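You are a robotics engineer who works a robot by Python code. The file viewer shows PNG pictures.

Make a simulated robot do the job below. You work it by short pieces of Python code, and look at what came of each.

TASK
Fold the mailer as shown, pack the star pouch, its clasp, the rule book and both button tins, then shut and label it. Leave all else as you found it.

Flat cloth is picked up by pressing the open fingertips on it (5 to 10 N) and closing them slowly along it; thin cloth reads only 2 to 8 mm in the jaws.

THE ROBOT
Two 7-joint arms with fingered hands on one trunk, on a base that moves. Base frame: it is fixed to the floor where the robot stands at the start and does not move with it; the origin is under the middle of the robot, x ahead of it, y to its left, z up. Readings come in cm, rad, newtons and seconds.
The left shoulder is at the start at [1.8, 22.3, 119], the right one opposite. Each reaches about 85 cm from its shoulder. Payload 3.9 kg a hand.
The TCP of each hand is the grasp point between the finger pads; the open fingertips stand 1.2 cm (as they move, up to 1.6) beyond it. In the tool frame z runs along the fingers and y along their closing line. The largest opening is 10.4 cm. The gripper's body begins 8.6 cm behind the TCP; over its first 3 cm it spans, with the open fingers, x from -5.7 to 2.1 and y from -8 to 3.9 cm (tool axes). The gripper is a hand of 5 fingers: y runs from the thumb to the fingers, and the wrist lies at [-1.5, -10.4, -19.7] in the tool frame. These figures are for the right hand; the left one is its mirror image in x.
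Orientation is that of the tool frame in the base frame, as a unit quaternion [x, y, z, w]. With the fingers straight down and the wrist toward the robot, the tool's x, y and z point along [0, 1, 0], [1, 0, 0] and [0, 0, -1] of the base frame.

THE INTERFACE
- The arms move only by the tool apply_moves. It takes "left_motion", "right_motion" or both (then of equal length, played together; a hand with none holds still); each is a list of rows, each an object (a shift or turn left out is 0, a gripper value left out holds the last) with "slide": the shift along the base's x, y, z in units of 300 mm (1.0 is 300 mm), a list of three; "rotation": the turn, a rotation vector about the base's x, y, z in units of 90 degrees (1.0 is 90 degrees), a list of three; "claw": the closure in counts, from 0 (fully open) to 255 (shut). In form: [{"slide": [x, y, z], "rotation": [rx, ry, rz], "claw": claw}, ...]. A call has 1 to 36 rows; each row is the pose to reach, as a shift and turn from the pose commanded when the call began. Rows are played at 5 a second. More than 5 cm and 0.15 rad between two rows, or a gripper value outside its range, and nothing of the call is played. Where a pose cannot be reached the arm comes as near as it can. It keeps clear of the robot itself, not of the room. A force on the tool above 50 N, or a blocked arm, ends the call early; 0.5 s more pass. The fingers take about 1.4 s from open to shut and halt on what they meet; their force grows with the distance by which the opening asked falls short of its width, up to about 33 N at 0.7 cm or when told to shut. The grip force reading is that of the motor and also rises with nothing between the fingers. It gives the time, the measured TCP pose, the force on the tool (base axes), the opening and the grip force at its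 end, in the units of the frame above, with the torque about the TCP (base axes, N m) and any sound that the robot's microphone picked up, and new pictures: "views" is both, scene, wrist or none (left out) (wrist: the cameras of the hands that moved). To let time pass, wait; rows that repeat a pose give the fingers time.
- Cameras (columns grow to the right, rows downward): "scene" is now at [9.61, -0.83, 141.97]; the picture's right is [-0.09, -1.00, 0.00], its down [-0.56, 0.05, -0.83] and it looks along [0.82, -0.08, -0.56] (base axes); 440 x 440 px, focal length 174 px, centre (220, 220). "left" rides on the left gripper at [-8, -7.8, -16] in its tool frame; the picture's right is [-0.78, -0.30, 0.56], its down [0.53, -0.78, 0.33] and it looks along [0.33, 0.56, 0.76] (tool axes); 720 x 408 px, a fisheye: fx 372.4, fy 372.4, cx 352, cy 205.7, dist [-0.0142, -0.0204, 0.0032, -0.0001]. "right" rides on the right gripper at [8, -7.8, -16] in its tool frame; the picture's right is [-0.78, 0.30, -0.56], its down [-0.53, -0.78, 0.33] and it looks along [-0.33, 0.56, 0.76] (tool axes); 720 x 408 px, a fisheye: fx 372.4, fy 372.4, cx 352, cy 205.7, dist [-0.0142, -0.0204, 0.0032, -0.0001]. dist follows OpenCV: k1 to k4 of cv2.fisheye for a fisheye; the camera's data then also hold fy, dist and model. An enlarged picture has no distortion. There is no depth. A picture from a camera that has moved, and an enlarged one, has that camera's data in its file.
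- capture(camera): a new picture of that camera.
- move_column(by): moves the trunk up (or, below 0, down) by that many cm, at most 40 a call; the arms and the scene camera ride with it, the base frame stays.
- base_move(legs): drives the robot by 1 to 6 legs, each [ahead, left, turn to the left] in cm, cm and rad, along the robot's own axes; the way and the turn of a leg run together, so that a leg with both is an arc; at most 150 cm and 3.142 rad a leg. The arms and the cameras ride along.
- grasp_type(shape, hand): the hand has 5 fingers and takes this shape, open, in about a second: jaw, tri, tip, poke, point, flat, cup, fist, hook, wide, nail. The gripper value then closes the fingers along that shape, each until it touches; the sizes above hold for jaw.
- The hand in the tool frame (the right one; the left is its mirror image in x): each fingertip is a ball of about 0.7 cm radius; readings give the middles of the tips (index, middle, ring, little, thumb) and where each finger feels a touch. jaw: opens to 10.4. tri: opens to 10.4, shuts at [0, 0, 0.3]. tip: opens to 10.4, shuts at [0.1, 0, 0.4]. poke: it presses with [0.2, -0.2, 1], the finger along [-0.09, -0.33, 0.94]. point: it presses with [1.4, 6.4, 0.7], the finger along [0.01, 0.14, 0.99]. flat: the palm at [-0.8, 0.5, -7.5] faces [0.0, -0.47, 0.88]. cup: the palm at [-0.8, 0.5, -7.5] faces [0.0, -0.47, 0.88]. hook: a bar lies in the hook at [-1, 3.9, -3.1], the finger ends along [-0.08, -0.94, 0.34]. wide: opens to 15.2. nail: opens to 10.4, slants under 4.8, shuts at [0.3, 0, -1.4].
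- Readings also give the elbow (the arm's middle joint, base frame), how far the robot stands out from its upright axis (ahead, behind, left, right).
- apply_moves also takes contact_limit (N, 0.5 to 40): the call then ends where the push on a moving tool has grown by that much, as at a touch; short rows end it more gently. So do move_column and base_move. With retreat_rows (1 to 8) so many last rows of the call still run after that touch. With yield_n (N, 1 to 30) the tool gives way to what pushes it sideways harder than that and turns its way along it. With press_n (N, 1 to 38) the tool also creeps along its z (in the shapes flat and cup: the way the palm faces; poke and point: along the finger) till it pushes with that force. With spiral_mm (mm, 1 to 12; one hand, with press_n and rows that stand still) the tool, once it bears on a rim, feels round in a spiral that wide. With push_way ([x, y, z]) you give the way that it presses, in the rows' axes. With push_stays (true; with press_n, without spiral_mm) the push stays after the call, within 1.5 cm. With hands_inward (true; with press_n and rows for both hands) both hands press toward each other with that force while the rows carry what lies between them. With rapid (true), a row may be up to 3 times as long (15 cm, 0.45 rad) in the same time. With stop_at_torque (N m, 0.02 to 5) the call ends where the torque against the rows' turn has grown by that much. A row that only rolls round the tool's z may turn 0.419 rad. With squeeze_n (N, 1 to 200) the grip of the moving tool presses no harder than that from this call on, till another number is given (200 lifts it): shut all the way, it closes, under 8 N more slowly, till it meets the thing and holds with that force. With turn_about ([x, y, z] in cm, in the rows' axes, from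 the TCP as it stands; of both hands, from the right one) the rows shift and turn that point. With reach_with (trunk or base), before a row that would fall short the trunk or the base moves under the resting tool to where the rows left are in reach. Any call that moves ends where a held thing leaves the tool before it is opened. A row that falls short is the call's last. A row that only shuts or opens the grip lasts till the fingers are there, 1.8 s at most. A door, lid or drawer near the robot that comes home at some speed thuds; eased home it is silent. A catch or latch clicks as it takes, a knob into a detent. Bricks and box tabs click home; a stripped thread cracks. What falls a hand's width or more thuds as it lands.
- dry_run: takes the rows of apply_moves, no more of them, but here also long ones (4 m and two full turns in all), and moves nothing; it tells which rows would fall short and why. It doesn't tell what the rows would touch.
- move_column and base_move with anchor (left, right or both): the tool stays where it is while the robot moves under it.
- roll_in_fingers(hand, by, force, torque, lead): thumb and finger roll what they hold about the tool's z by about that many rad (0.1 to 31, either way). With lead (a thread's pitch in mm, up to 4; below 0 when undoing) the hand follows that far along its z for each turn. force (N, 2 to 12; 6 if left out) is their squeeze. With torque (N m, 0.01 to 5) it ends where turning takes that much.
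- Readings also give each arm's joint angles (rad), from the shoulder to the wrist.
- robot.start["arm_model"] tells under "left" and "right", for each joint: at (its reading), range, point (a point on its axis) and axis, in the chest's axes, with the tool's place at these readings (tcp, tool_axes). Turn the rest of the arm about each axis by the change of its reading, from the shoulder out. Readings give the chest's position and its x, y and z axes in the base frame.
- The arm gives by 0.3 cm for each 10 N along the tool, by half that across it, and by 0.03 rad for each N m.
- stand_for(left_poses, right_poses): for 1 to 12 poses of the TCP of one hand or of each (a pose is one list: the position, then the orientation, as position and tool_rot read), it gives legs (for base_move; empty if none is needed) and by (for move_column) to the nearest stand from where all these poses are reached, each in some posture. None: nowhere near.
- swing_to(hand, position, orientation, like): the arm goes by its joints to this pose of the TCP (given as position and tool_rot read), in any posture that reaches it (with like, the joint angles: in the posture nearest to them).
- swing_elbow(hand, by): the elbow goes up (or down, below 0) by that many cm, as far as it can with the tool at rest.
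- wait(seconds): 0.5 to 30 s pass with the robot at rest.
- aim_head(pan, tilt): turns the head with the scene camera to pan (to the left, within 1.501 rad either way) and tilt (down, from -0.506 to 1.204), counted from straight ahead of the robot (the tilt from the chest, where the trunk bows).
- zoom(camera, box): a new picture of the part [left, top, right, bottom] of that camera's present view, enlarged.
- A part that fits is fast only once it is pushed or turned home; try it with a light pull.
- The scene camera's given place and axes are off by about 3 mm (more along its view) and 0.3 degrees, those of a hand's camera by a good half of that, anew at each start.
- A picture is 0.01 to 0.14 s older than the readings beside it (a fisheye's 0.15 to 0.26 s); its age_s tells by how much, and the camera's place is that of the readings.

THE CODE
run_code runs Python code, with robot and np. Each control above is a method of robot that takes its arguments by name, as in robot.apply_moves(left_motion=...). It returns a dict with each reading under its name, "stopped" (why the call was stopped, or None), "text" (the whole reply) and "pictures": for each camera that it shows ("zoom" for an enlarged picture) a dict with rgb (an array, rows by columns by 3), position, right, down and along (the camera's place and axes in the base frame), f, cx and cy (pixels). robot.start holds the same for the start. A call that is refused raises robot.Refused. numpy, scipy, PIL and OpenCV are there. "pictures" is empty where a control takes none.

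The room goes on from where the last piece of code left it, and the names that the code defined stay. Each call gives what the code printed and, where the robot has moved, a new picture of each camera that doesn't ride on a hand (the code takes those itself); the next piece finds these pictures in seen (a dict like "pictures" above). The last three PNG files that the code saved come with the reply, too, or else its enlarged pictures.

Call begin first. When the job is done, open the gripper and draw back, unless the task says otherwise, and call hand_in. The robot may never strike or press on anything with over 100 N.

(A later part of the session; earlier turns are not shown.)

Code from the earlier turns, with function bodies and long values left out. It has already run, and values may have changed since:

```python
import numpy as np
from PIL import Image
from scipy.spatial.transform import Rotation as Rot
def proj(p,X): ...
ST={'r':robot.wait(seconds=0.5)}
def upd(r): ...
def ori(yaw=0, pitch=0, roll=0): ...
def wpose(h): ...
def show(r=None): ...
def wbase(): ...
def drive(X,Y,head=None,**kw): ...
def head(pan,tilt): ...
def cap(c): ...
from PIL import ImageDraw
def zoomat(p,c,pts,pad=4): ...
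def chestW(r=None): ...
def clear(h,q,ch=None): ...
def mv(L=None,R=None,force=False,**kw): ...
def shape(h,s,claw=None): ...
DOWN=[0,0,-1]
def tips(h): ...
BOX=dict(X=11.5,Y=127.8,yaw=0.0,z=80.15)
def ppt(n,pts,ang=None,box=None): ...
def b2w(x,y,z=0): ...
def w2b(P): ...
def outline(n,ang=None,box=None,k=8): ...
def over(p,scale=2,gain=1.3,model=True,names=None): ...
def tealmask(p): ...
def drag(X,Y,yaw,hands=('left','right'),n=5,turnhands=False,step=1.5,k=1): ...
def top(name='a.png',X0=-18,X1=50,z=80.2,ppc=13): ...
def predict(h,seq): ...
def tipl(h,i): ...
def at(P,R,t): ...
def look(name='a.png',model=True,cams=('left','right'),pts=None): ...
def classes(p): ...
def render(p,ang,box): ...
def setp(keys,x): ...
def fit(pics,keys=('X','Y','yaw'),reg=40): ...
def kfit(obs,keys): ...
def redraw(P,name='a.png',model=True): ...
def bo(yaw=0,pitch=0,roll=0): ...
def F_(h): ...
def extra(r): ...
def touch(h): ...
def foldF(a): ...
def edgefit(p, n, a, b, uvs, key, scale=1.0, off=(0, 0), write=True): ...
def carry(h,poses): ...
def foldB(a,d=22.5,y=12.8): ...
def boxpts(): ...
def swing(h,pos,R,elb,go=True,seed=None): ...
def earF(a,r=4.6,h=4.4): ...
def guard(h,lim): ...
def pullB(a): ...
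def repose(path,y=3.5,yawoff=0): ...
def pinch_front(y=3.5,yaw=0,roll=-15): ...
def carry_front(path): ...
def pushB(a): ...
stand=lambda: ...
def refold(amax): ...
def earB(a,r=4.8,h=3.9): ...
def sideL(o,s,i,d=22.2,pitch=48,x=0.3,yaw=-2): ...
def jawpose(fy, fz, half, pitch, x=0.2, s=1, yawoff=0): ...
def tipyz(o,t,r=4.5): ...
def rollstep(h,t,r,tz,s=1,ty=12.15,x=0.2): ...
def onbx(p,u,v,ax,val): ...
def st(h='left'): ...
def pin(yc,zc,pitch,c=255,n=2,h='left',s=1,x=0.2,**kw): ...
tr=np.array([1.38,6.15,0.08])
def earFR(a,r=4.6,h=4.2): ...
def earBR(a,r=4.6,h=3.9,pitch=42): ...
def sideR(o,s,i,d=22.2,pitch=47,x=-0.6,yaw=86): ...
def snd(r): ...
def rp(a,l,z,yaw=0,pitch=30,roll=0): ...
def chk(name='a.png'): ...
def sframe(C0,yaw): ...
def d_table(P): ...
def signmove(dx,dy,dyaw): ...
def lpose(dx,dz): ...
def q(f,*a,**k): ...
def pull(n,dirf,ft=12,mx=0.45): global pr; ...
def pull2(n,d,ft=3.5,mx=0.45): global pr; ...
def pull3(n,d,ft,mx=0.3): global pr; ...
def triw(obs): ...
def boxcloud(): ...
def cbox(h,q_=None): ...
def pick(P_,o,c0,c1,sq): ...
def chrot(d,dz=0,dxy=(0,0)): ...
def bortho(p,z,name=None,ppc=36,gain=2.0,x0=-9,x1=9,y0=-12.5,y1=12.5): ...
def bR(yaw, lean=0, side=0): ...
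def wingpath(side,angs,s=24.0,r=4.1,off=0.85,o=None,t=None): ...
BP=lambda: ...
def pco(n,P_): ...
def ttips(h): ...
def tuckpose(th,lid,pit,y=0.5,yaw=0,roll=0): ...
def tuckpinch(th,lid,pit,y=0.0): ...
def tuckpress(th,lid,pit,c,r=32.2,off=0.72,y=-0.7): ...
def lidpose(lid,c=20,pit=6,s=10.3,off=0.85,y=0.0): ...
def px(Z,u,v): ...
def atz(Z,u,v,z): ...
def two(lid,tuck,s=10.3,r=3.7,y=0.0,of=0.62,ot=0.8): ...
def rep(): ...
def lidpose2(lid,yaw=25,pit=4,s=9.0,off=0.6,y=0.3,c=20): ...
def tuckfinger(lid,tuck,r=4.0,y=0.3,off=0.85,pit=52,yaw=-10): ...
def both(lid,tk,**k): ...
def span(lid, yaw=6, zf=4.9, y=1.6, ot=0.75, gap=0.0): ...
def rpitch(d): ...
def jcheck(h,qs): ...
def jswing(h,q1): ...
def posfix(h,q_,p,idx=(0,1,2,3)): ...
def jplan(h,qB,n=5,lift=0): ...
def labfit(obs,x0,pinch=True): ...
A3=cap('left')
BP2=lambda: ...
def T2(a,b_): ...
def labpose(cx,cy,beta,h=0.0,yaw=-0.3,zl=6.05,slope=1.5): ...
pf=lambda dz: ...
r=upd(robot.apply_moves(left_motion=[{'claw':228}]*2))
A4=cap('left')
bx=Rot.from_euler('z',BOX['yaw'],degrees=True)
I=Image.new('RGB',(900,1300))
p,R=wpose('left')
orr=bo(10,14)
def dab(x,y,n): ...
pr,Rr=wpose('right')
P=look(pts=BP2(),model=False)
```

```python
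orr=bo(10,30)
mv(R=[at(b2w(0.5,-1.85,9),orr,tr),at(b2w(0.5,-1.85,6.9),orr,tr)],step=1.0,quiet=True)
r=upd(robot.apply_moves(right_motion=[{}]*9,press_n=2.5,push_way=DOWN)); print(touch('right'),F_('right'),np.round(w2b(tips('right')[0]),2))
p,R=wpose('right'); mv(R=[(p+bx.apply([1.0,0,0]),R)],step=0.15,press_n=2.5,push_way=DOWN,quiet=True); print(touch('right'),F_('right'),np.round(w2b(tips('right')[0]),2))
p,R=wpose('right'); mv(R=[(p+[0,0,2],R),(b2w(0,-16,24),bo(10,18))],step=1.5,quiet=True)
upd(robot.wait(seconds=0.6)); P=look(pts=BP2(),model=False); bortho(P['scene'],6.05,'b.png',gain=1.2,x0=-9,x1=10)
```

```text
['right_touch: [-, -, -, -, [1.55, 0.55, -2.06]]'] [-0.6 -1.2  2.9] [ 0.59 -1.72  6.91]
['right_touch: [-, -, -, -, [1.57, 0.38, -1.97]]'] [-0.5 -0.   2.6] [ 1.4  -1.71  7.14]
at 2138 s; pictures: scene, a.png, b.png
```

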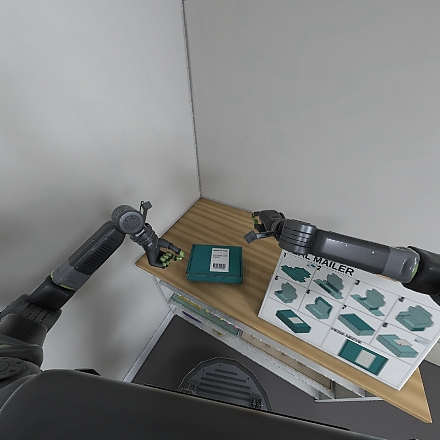

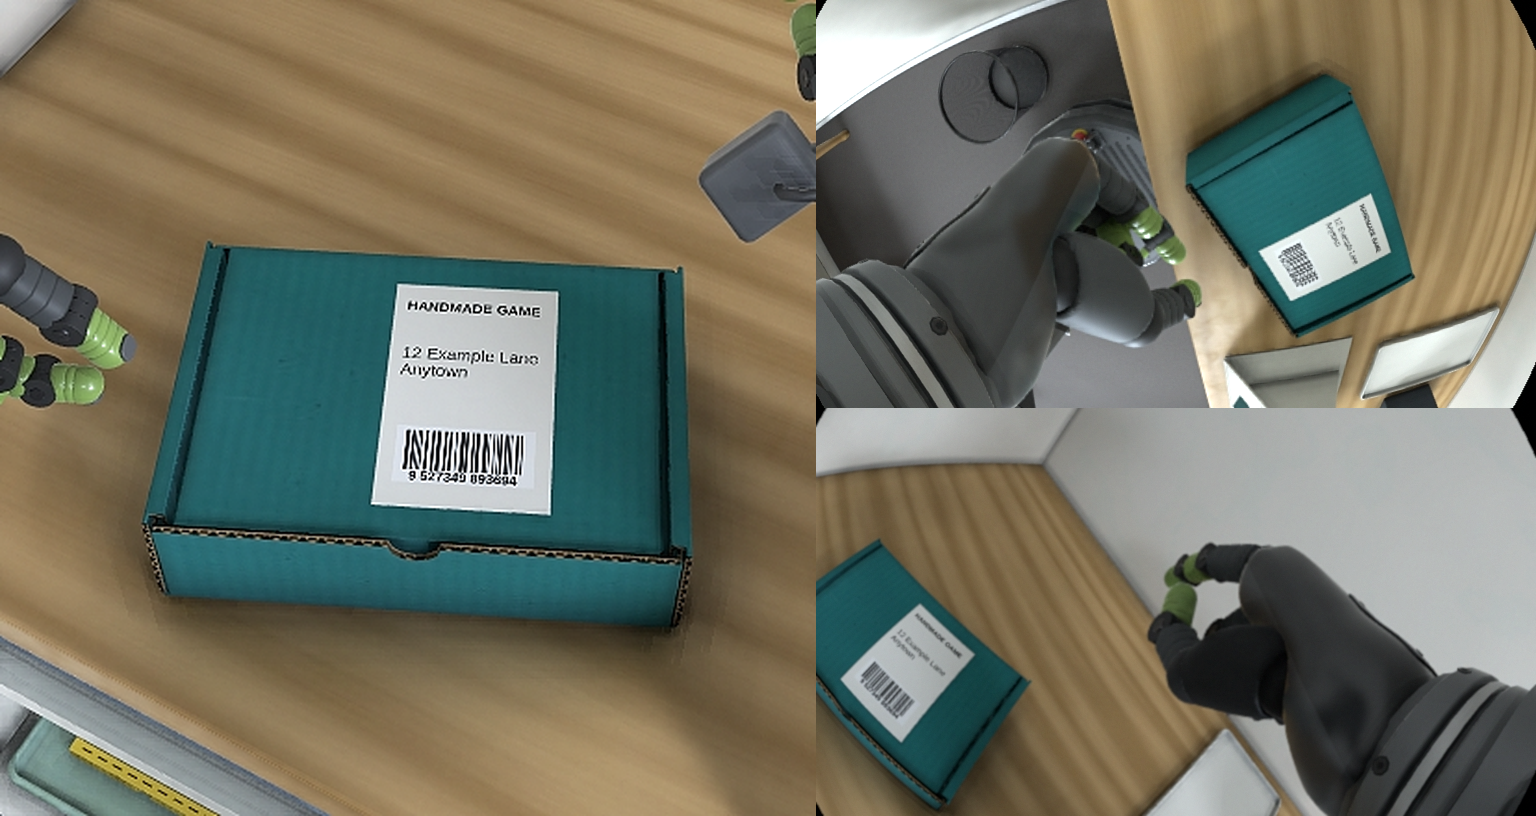

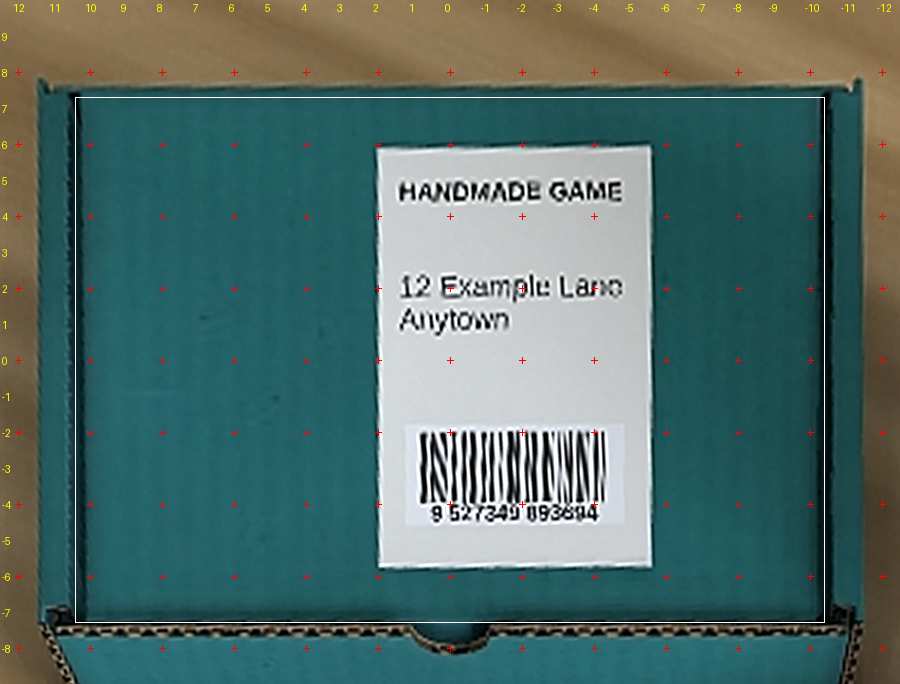

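```python
orr=bo(10,17)
mv(R=[at(b2w(0.5,-1.85,9.5),orr,tr),at(b2w(0.5,-1.85,6.85),orr,tr)],step=1.5,quiet=True)
r=upd(robot.apply_moves(right_motion=[{}]*9,press_n=4,push_way=DOWN)); print(touch('right'),F_('right'),np.round(w2b(tips('right')[0]),2))
p,R=wpose('right'); mv(R=[(p+bx.apply([1.2,0,0]),R)],step=0.15,press_n=4,push_way=DOWN,quiet=True); print(touch('right'),F_('right'),np.round(w2b(tips('right')[0]),2))
p,R=wpose('right'); mv(R=[(p+[0,0,2],R),(b2w(0,-16,24),bo(10,18))],step=1.5,quiet=True)
upd(robot.wait(seconds=0.6)); P=look(pts=BP2(),model=False); bortho(P['scene'],6.05,'b.png',gain=1.2,x0=-9,x1=10)
```

```text
['right_touch: [[1.41, 6.18, 0.34], -, -, -, -]'] [-0.9  0.2  4. ] [ 0.5  -1.93  6.48]
['right_touch: [[1.38, 6.27, 0.5], -, -, -, -]'] [-0.4 -1.   4. ] [ 1.68 -1.88  6.73]
at 2150 s; pictures: scene, a.png, b.png
```

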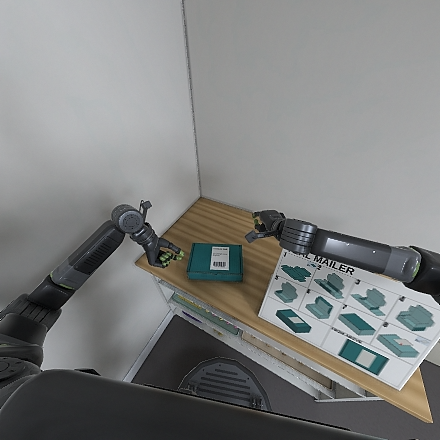

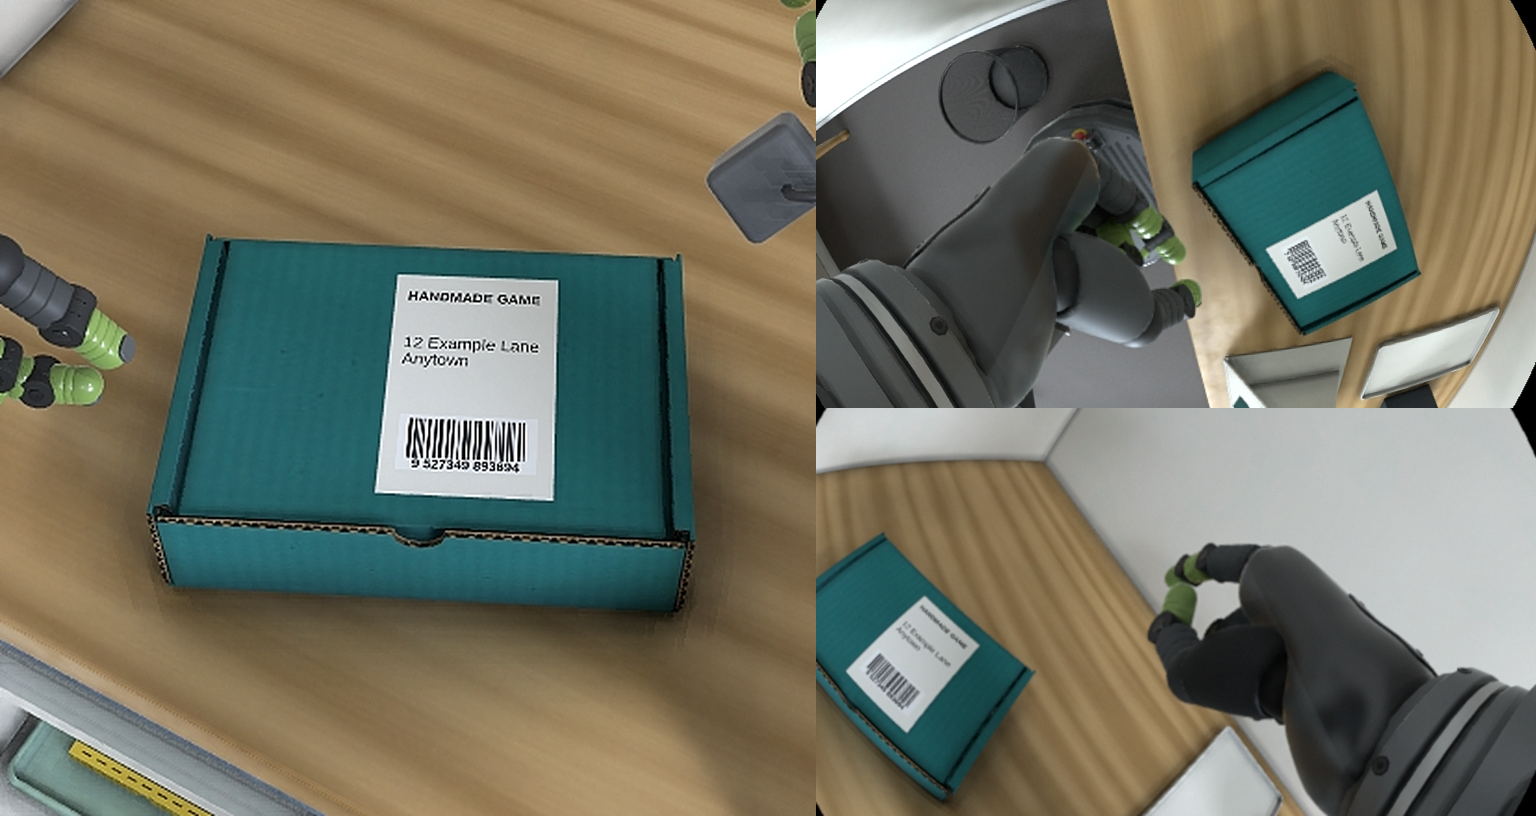

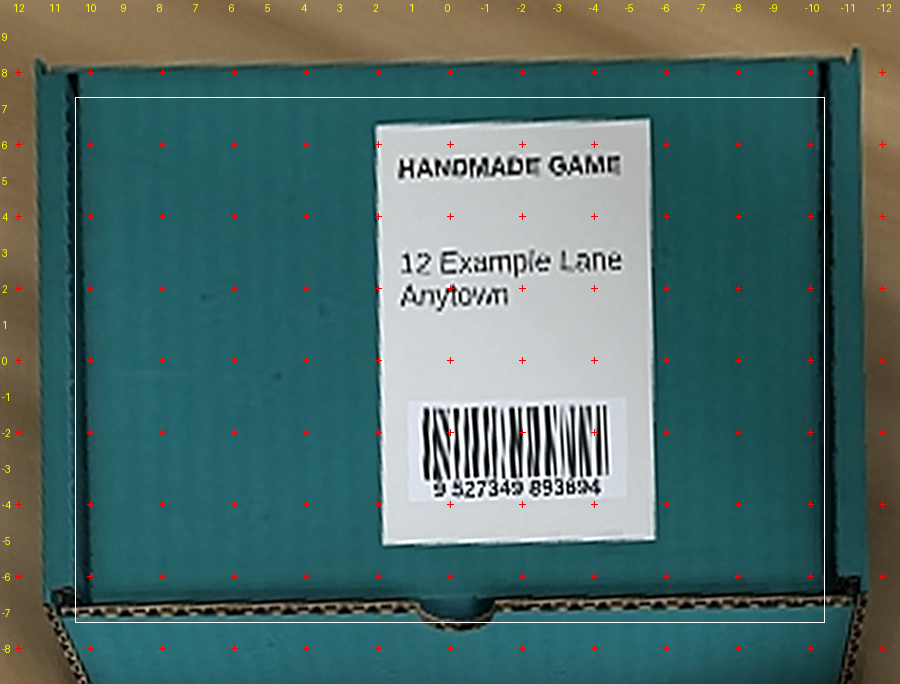

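```python
p,R=wpose('left')
mv(L=[(p+[0,-3,12],R)],R=[([10,100,121],ori(26,25))],step=2,quiet=True)
shape('left','jaw',0); shape('right','jaw',0); show()
c,C=chestW(); 
for h in('left','right'): print(min(clear(h,ST['r'][h+'_joint angles'],(c+np.array([-14,-11,0])*t,C)) for t in np.linspace(0,1,6)))
X,Y,hd=wbase(); r=drive(X-14,Y-11,None)
r=upd(robot.wait(seconds=15)); extra(r)
head(-0.05,0.65); S=cap('scene'); Z=zoomat(S,'scene',[[-11,48,80],[47,48,80],[47,150,80],[-11,150,80],[8,60,107]]); Zb=zoomat(S,'scene',BP2())
I=Image.new('RGB',(1600,800)); I.paste(over(Z,800/440,1.2,False),(0,0)); I.paste(over(Zb,800/440,1.3,False),(800,0)); I.save('a.png')
```

```text
near: left (2.4, 'upper-lwall')
left gap 10.14 g 0.1
right gap 9.49 g 0.0
L [ -6.81 126.86 109.73] ypr [120. -58.   3.] F [ 0.4 -0.6 -0.1] gap 10.14 g 0.0 elb [-37. 147. 115.]
R [ 10.19  99.94 120.94] ypr [26. 25.  0.] F [-0.8  0.7 -0.2] gap 9.49 g 0.0 elb [ -2.  62. 128.]
(2.4, 'upper-lwall')
(17.1, 'upper-sign')
base [-53.07  86.02  18.03]
L [-20.83 115.64 109.76] ypr [119. -58.   2.] F [ 0.1 -0.3 -0.7] gap 10.14 g 0.0 elb [-51. 136. 114.]
R [ -4.09  88.95 120.99] ypr [26. 25.  0.] F [ 0.   0.4 -0.6] gap 9.48 g 0.1 elb [-16.  51. 128.]
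at 2174 s; pictures: scene, a.png
```

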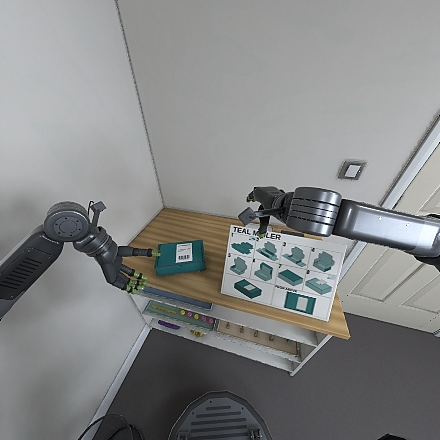

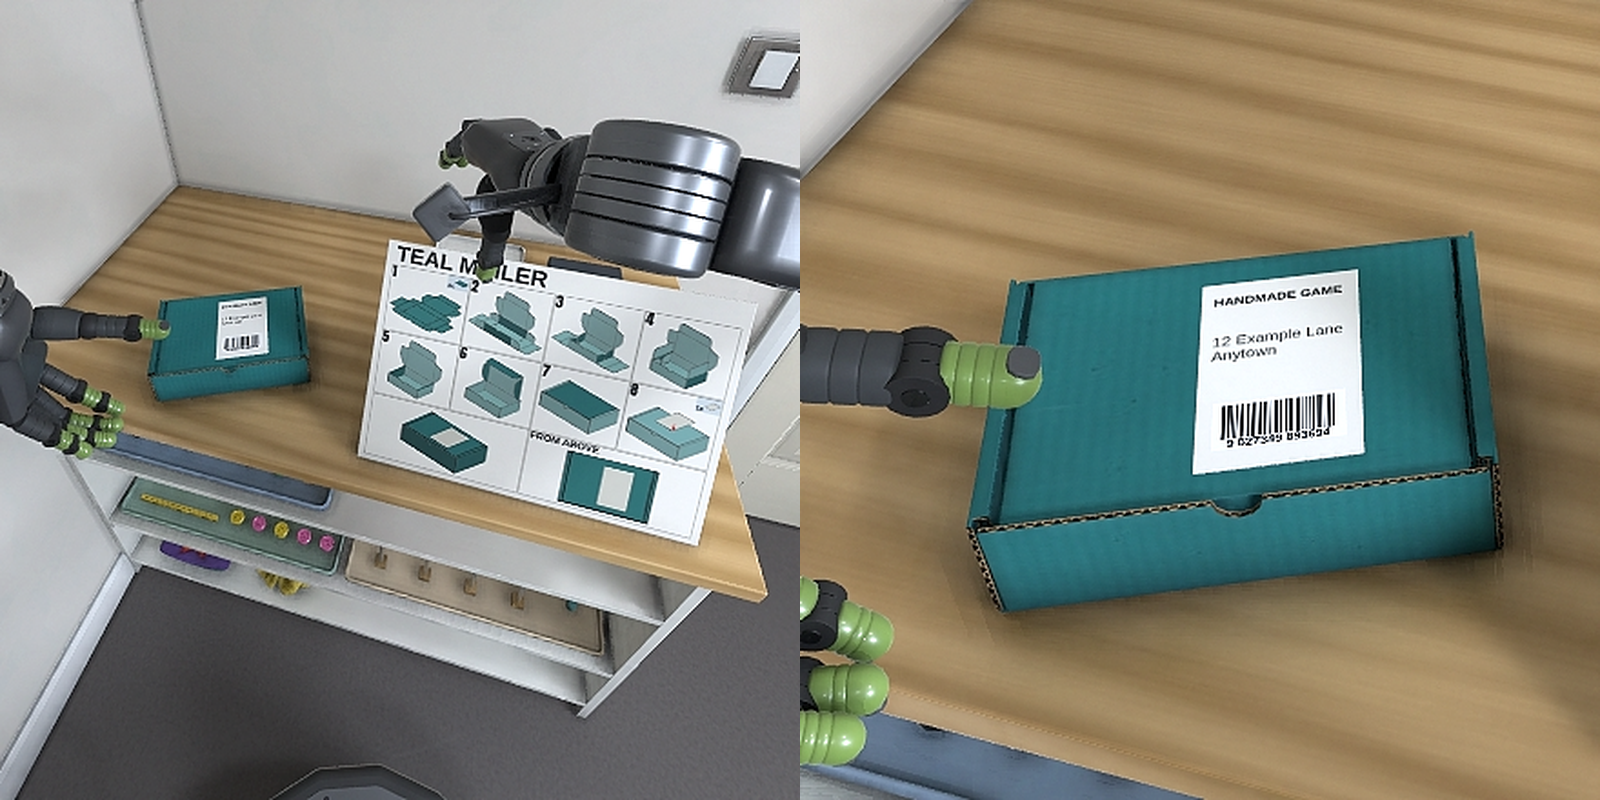

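```python
def mark(pic,polys,s):
    I=over(pic,s,1.2,False); d=ImageDraw.Draw(I)
    for Q in polys:
        for u,v in proj(pic,np.array(Q,float))*s: d.ellipse([u-4,v-4,u+4,v+4],outline=(255,0,0),width=2)
    return I
card=[[-7,56.6,80.4],[-7,98.3,80.4],[7.7,98.3,106.5],[7.7,56.6,106.5]]
tray=[[17.3,77.5,81.2],[17.3,94.7,81.2],[44.5,94.7,81.2],[44.5,77.5,81.2]]; prn=[[23.9,62.7,87.3],[23.9,74.3,87.3],[34.2,74.3,87.3],[34.2,62.7,87.3]]
I=Image.new('RGB',(1880,880)); I.paste(mark(Z,[card],2),(0,0)); I.paste(mark(A3,[tray,prn],1.38),(884,100)); I.save('a.png')
```

```text
at 2174 s; pictures: a.png
```

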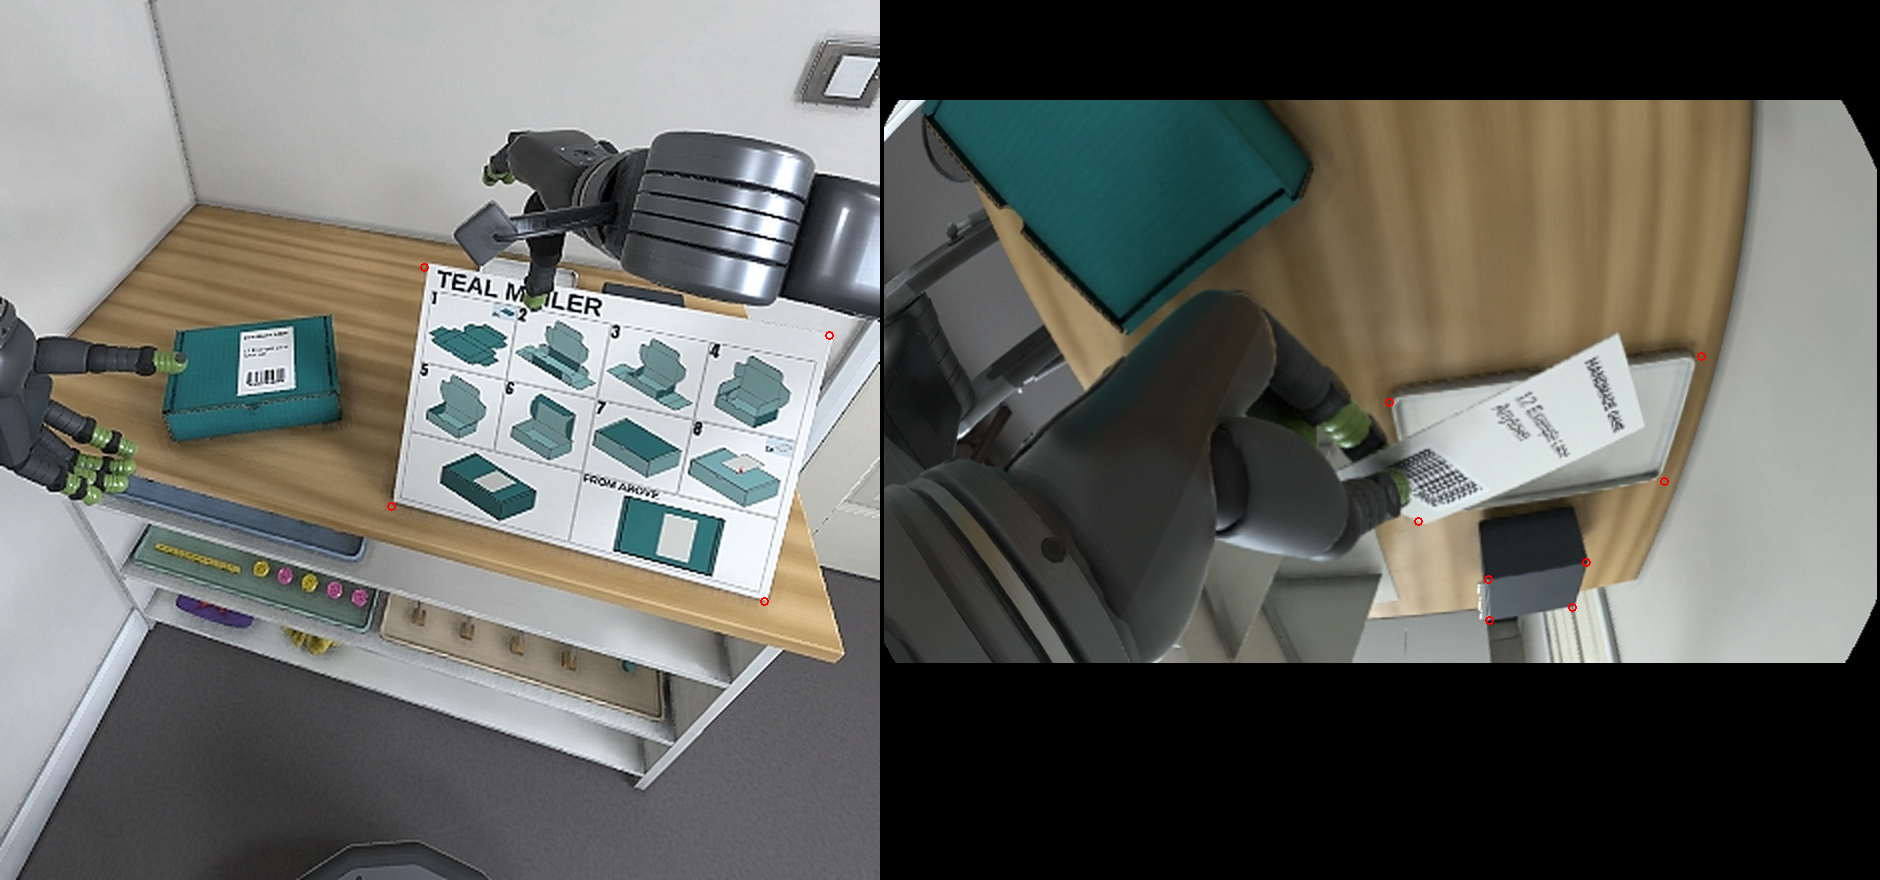

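Request:
hand_in()

```text
Handed in.
```

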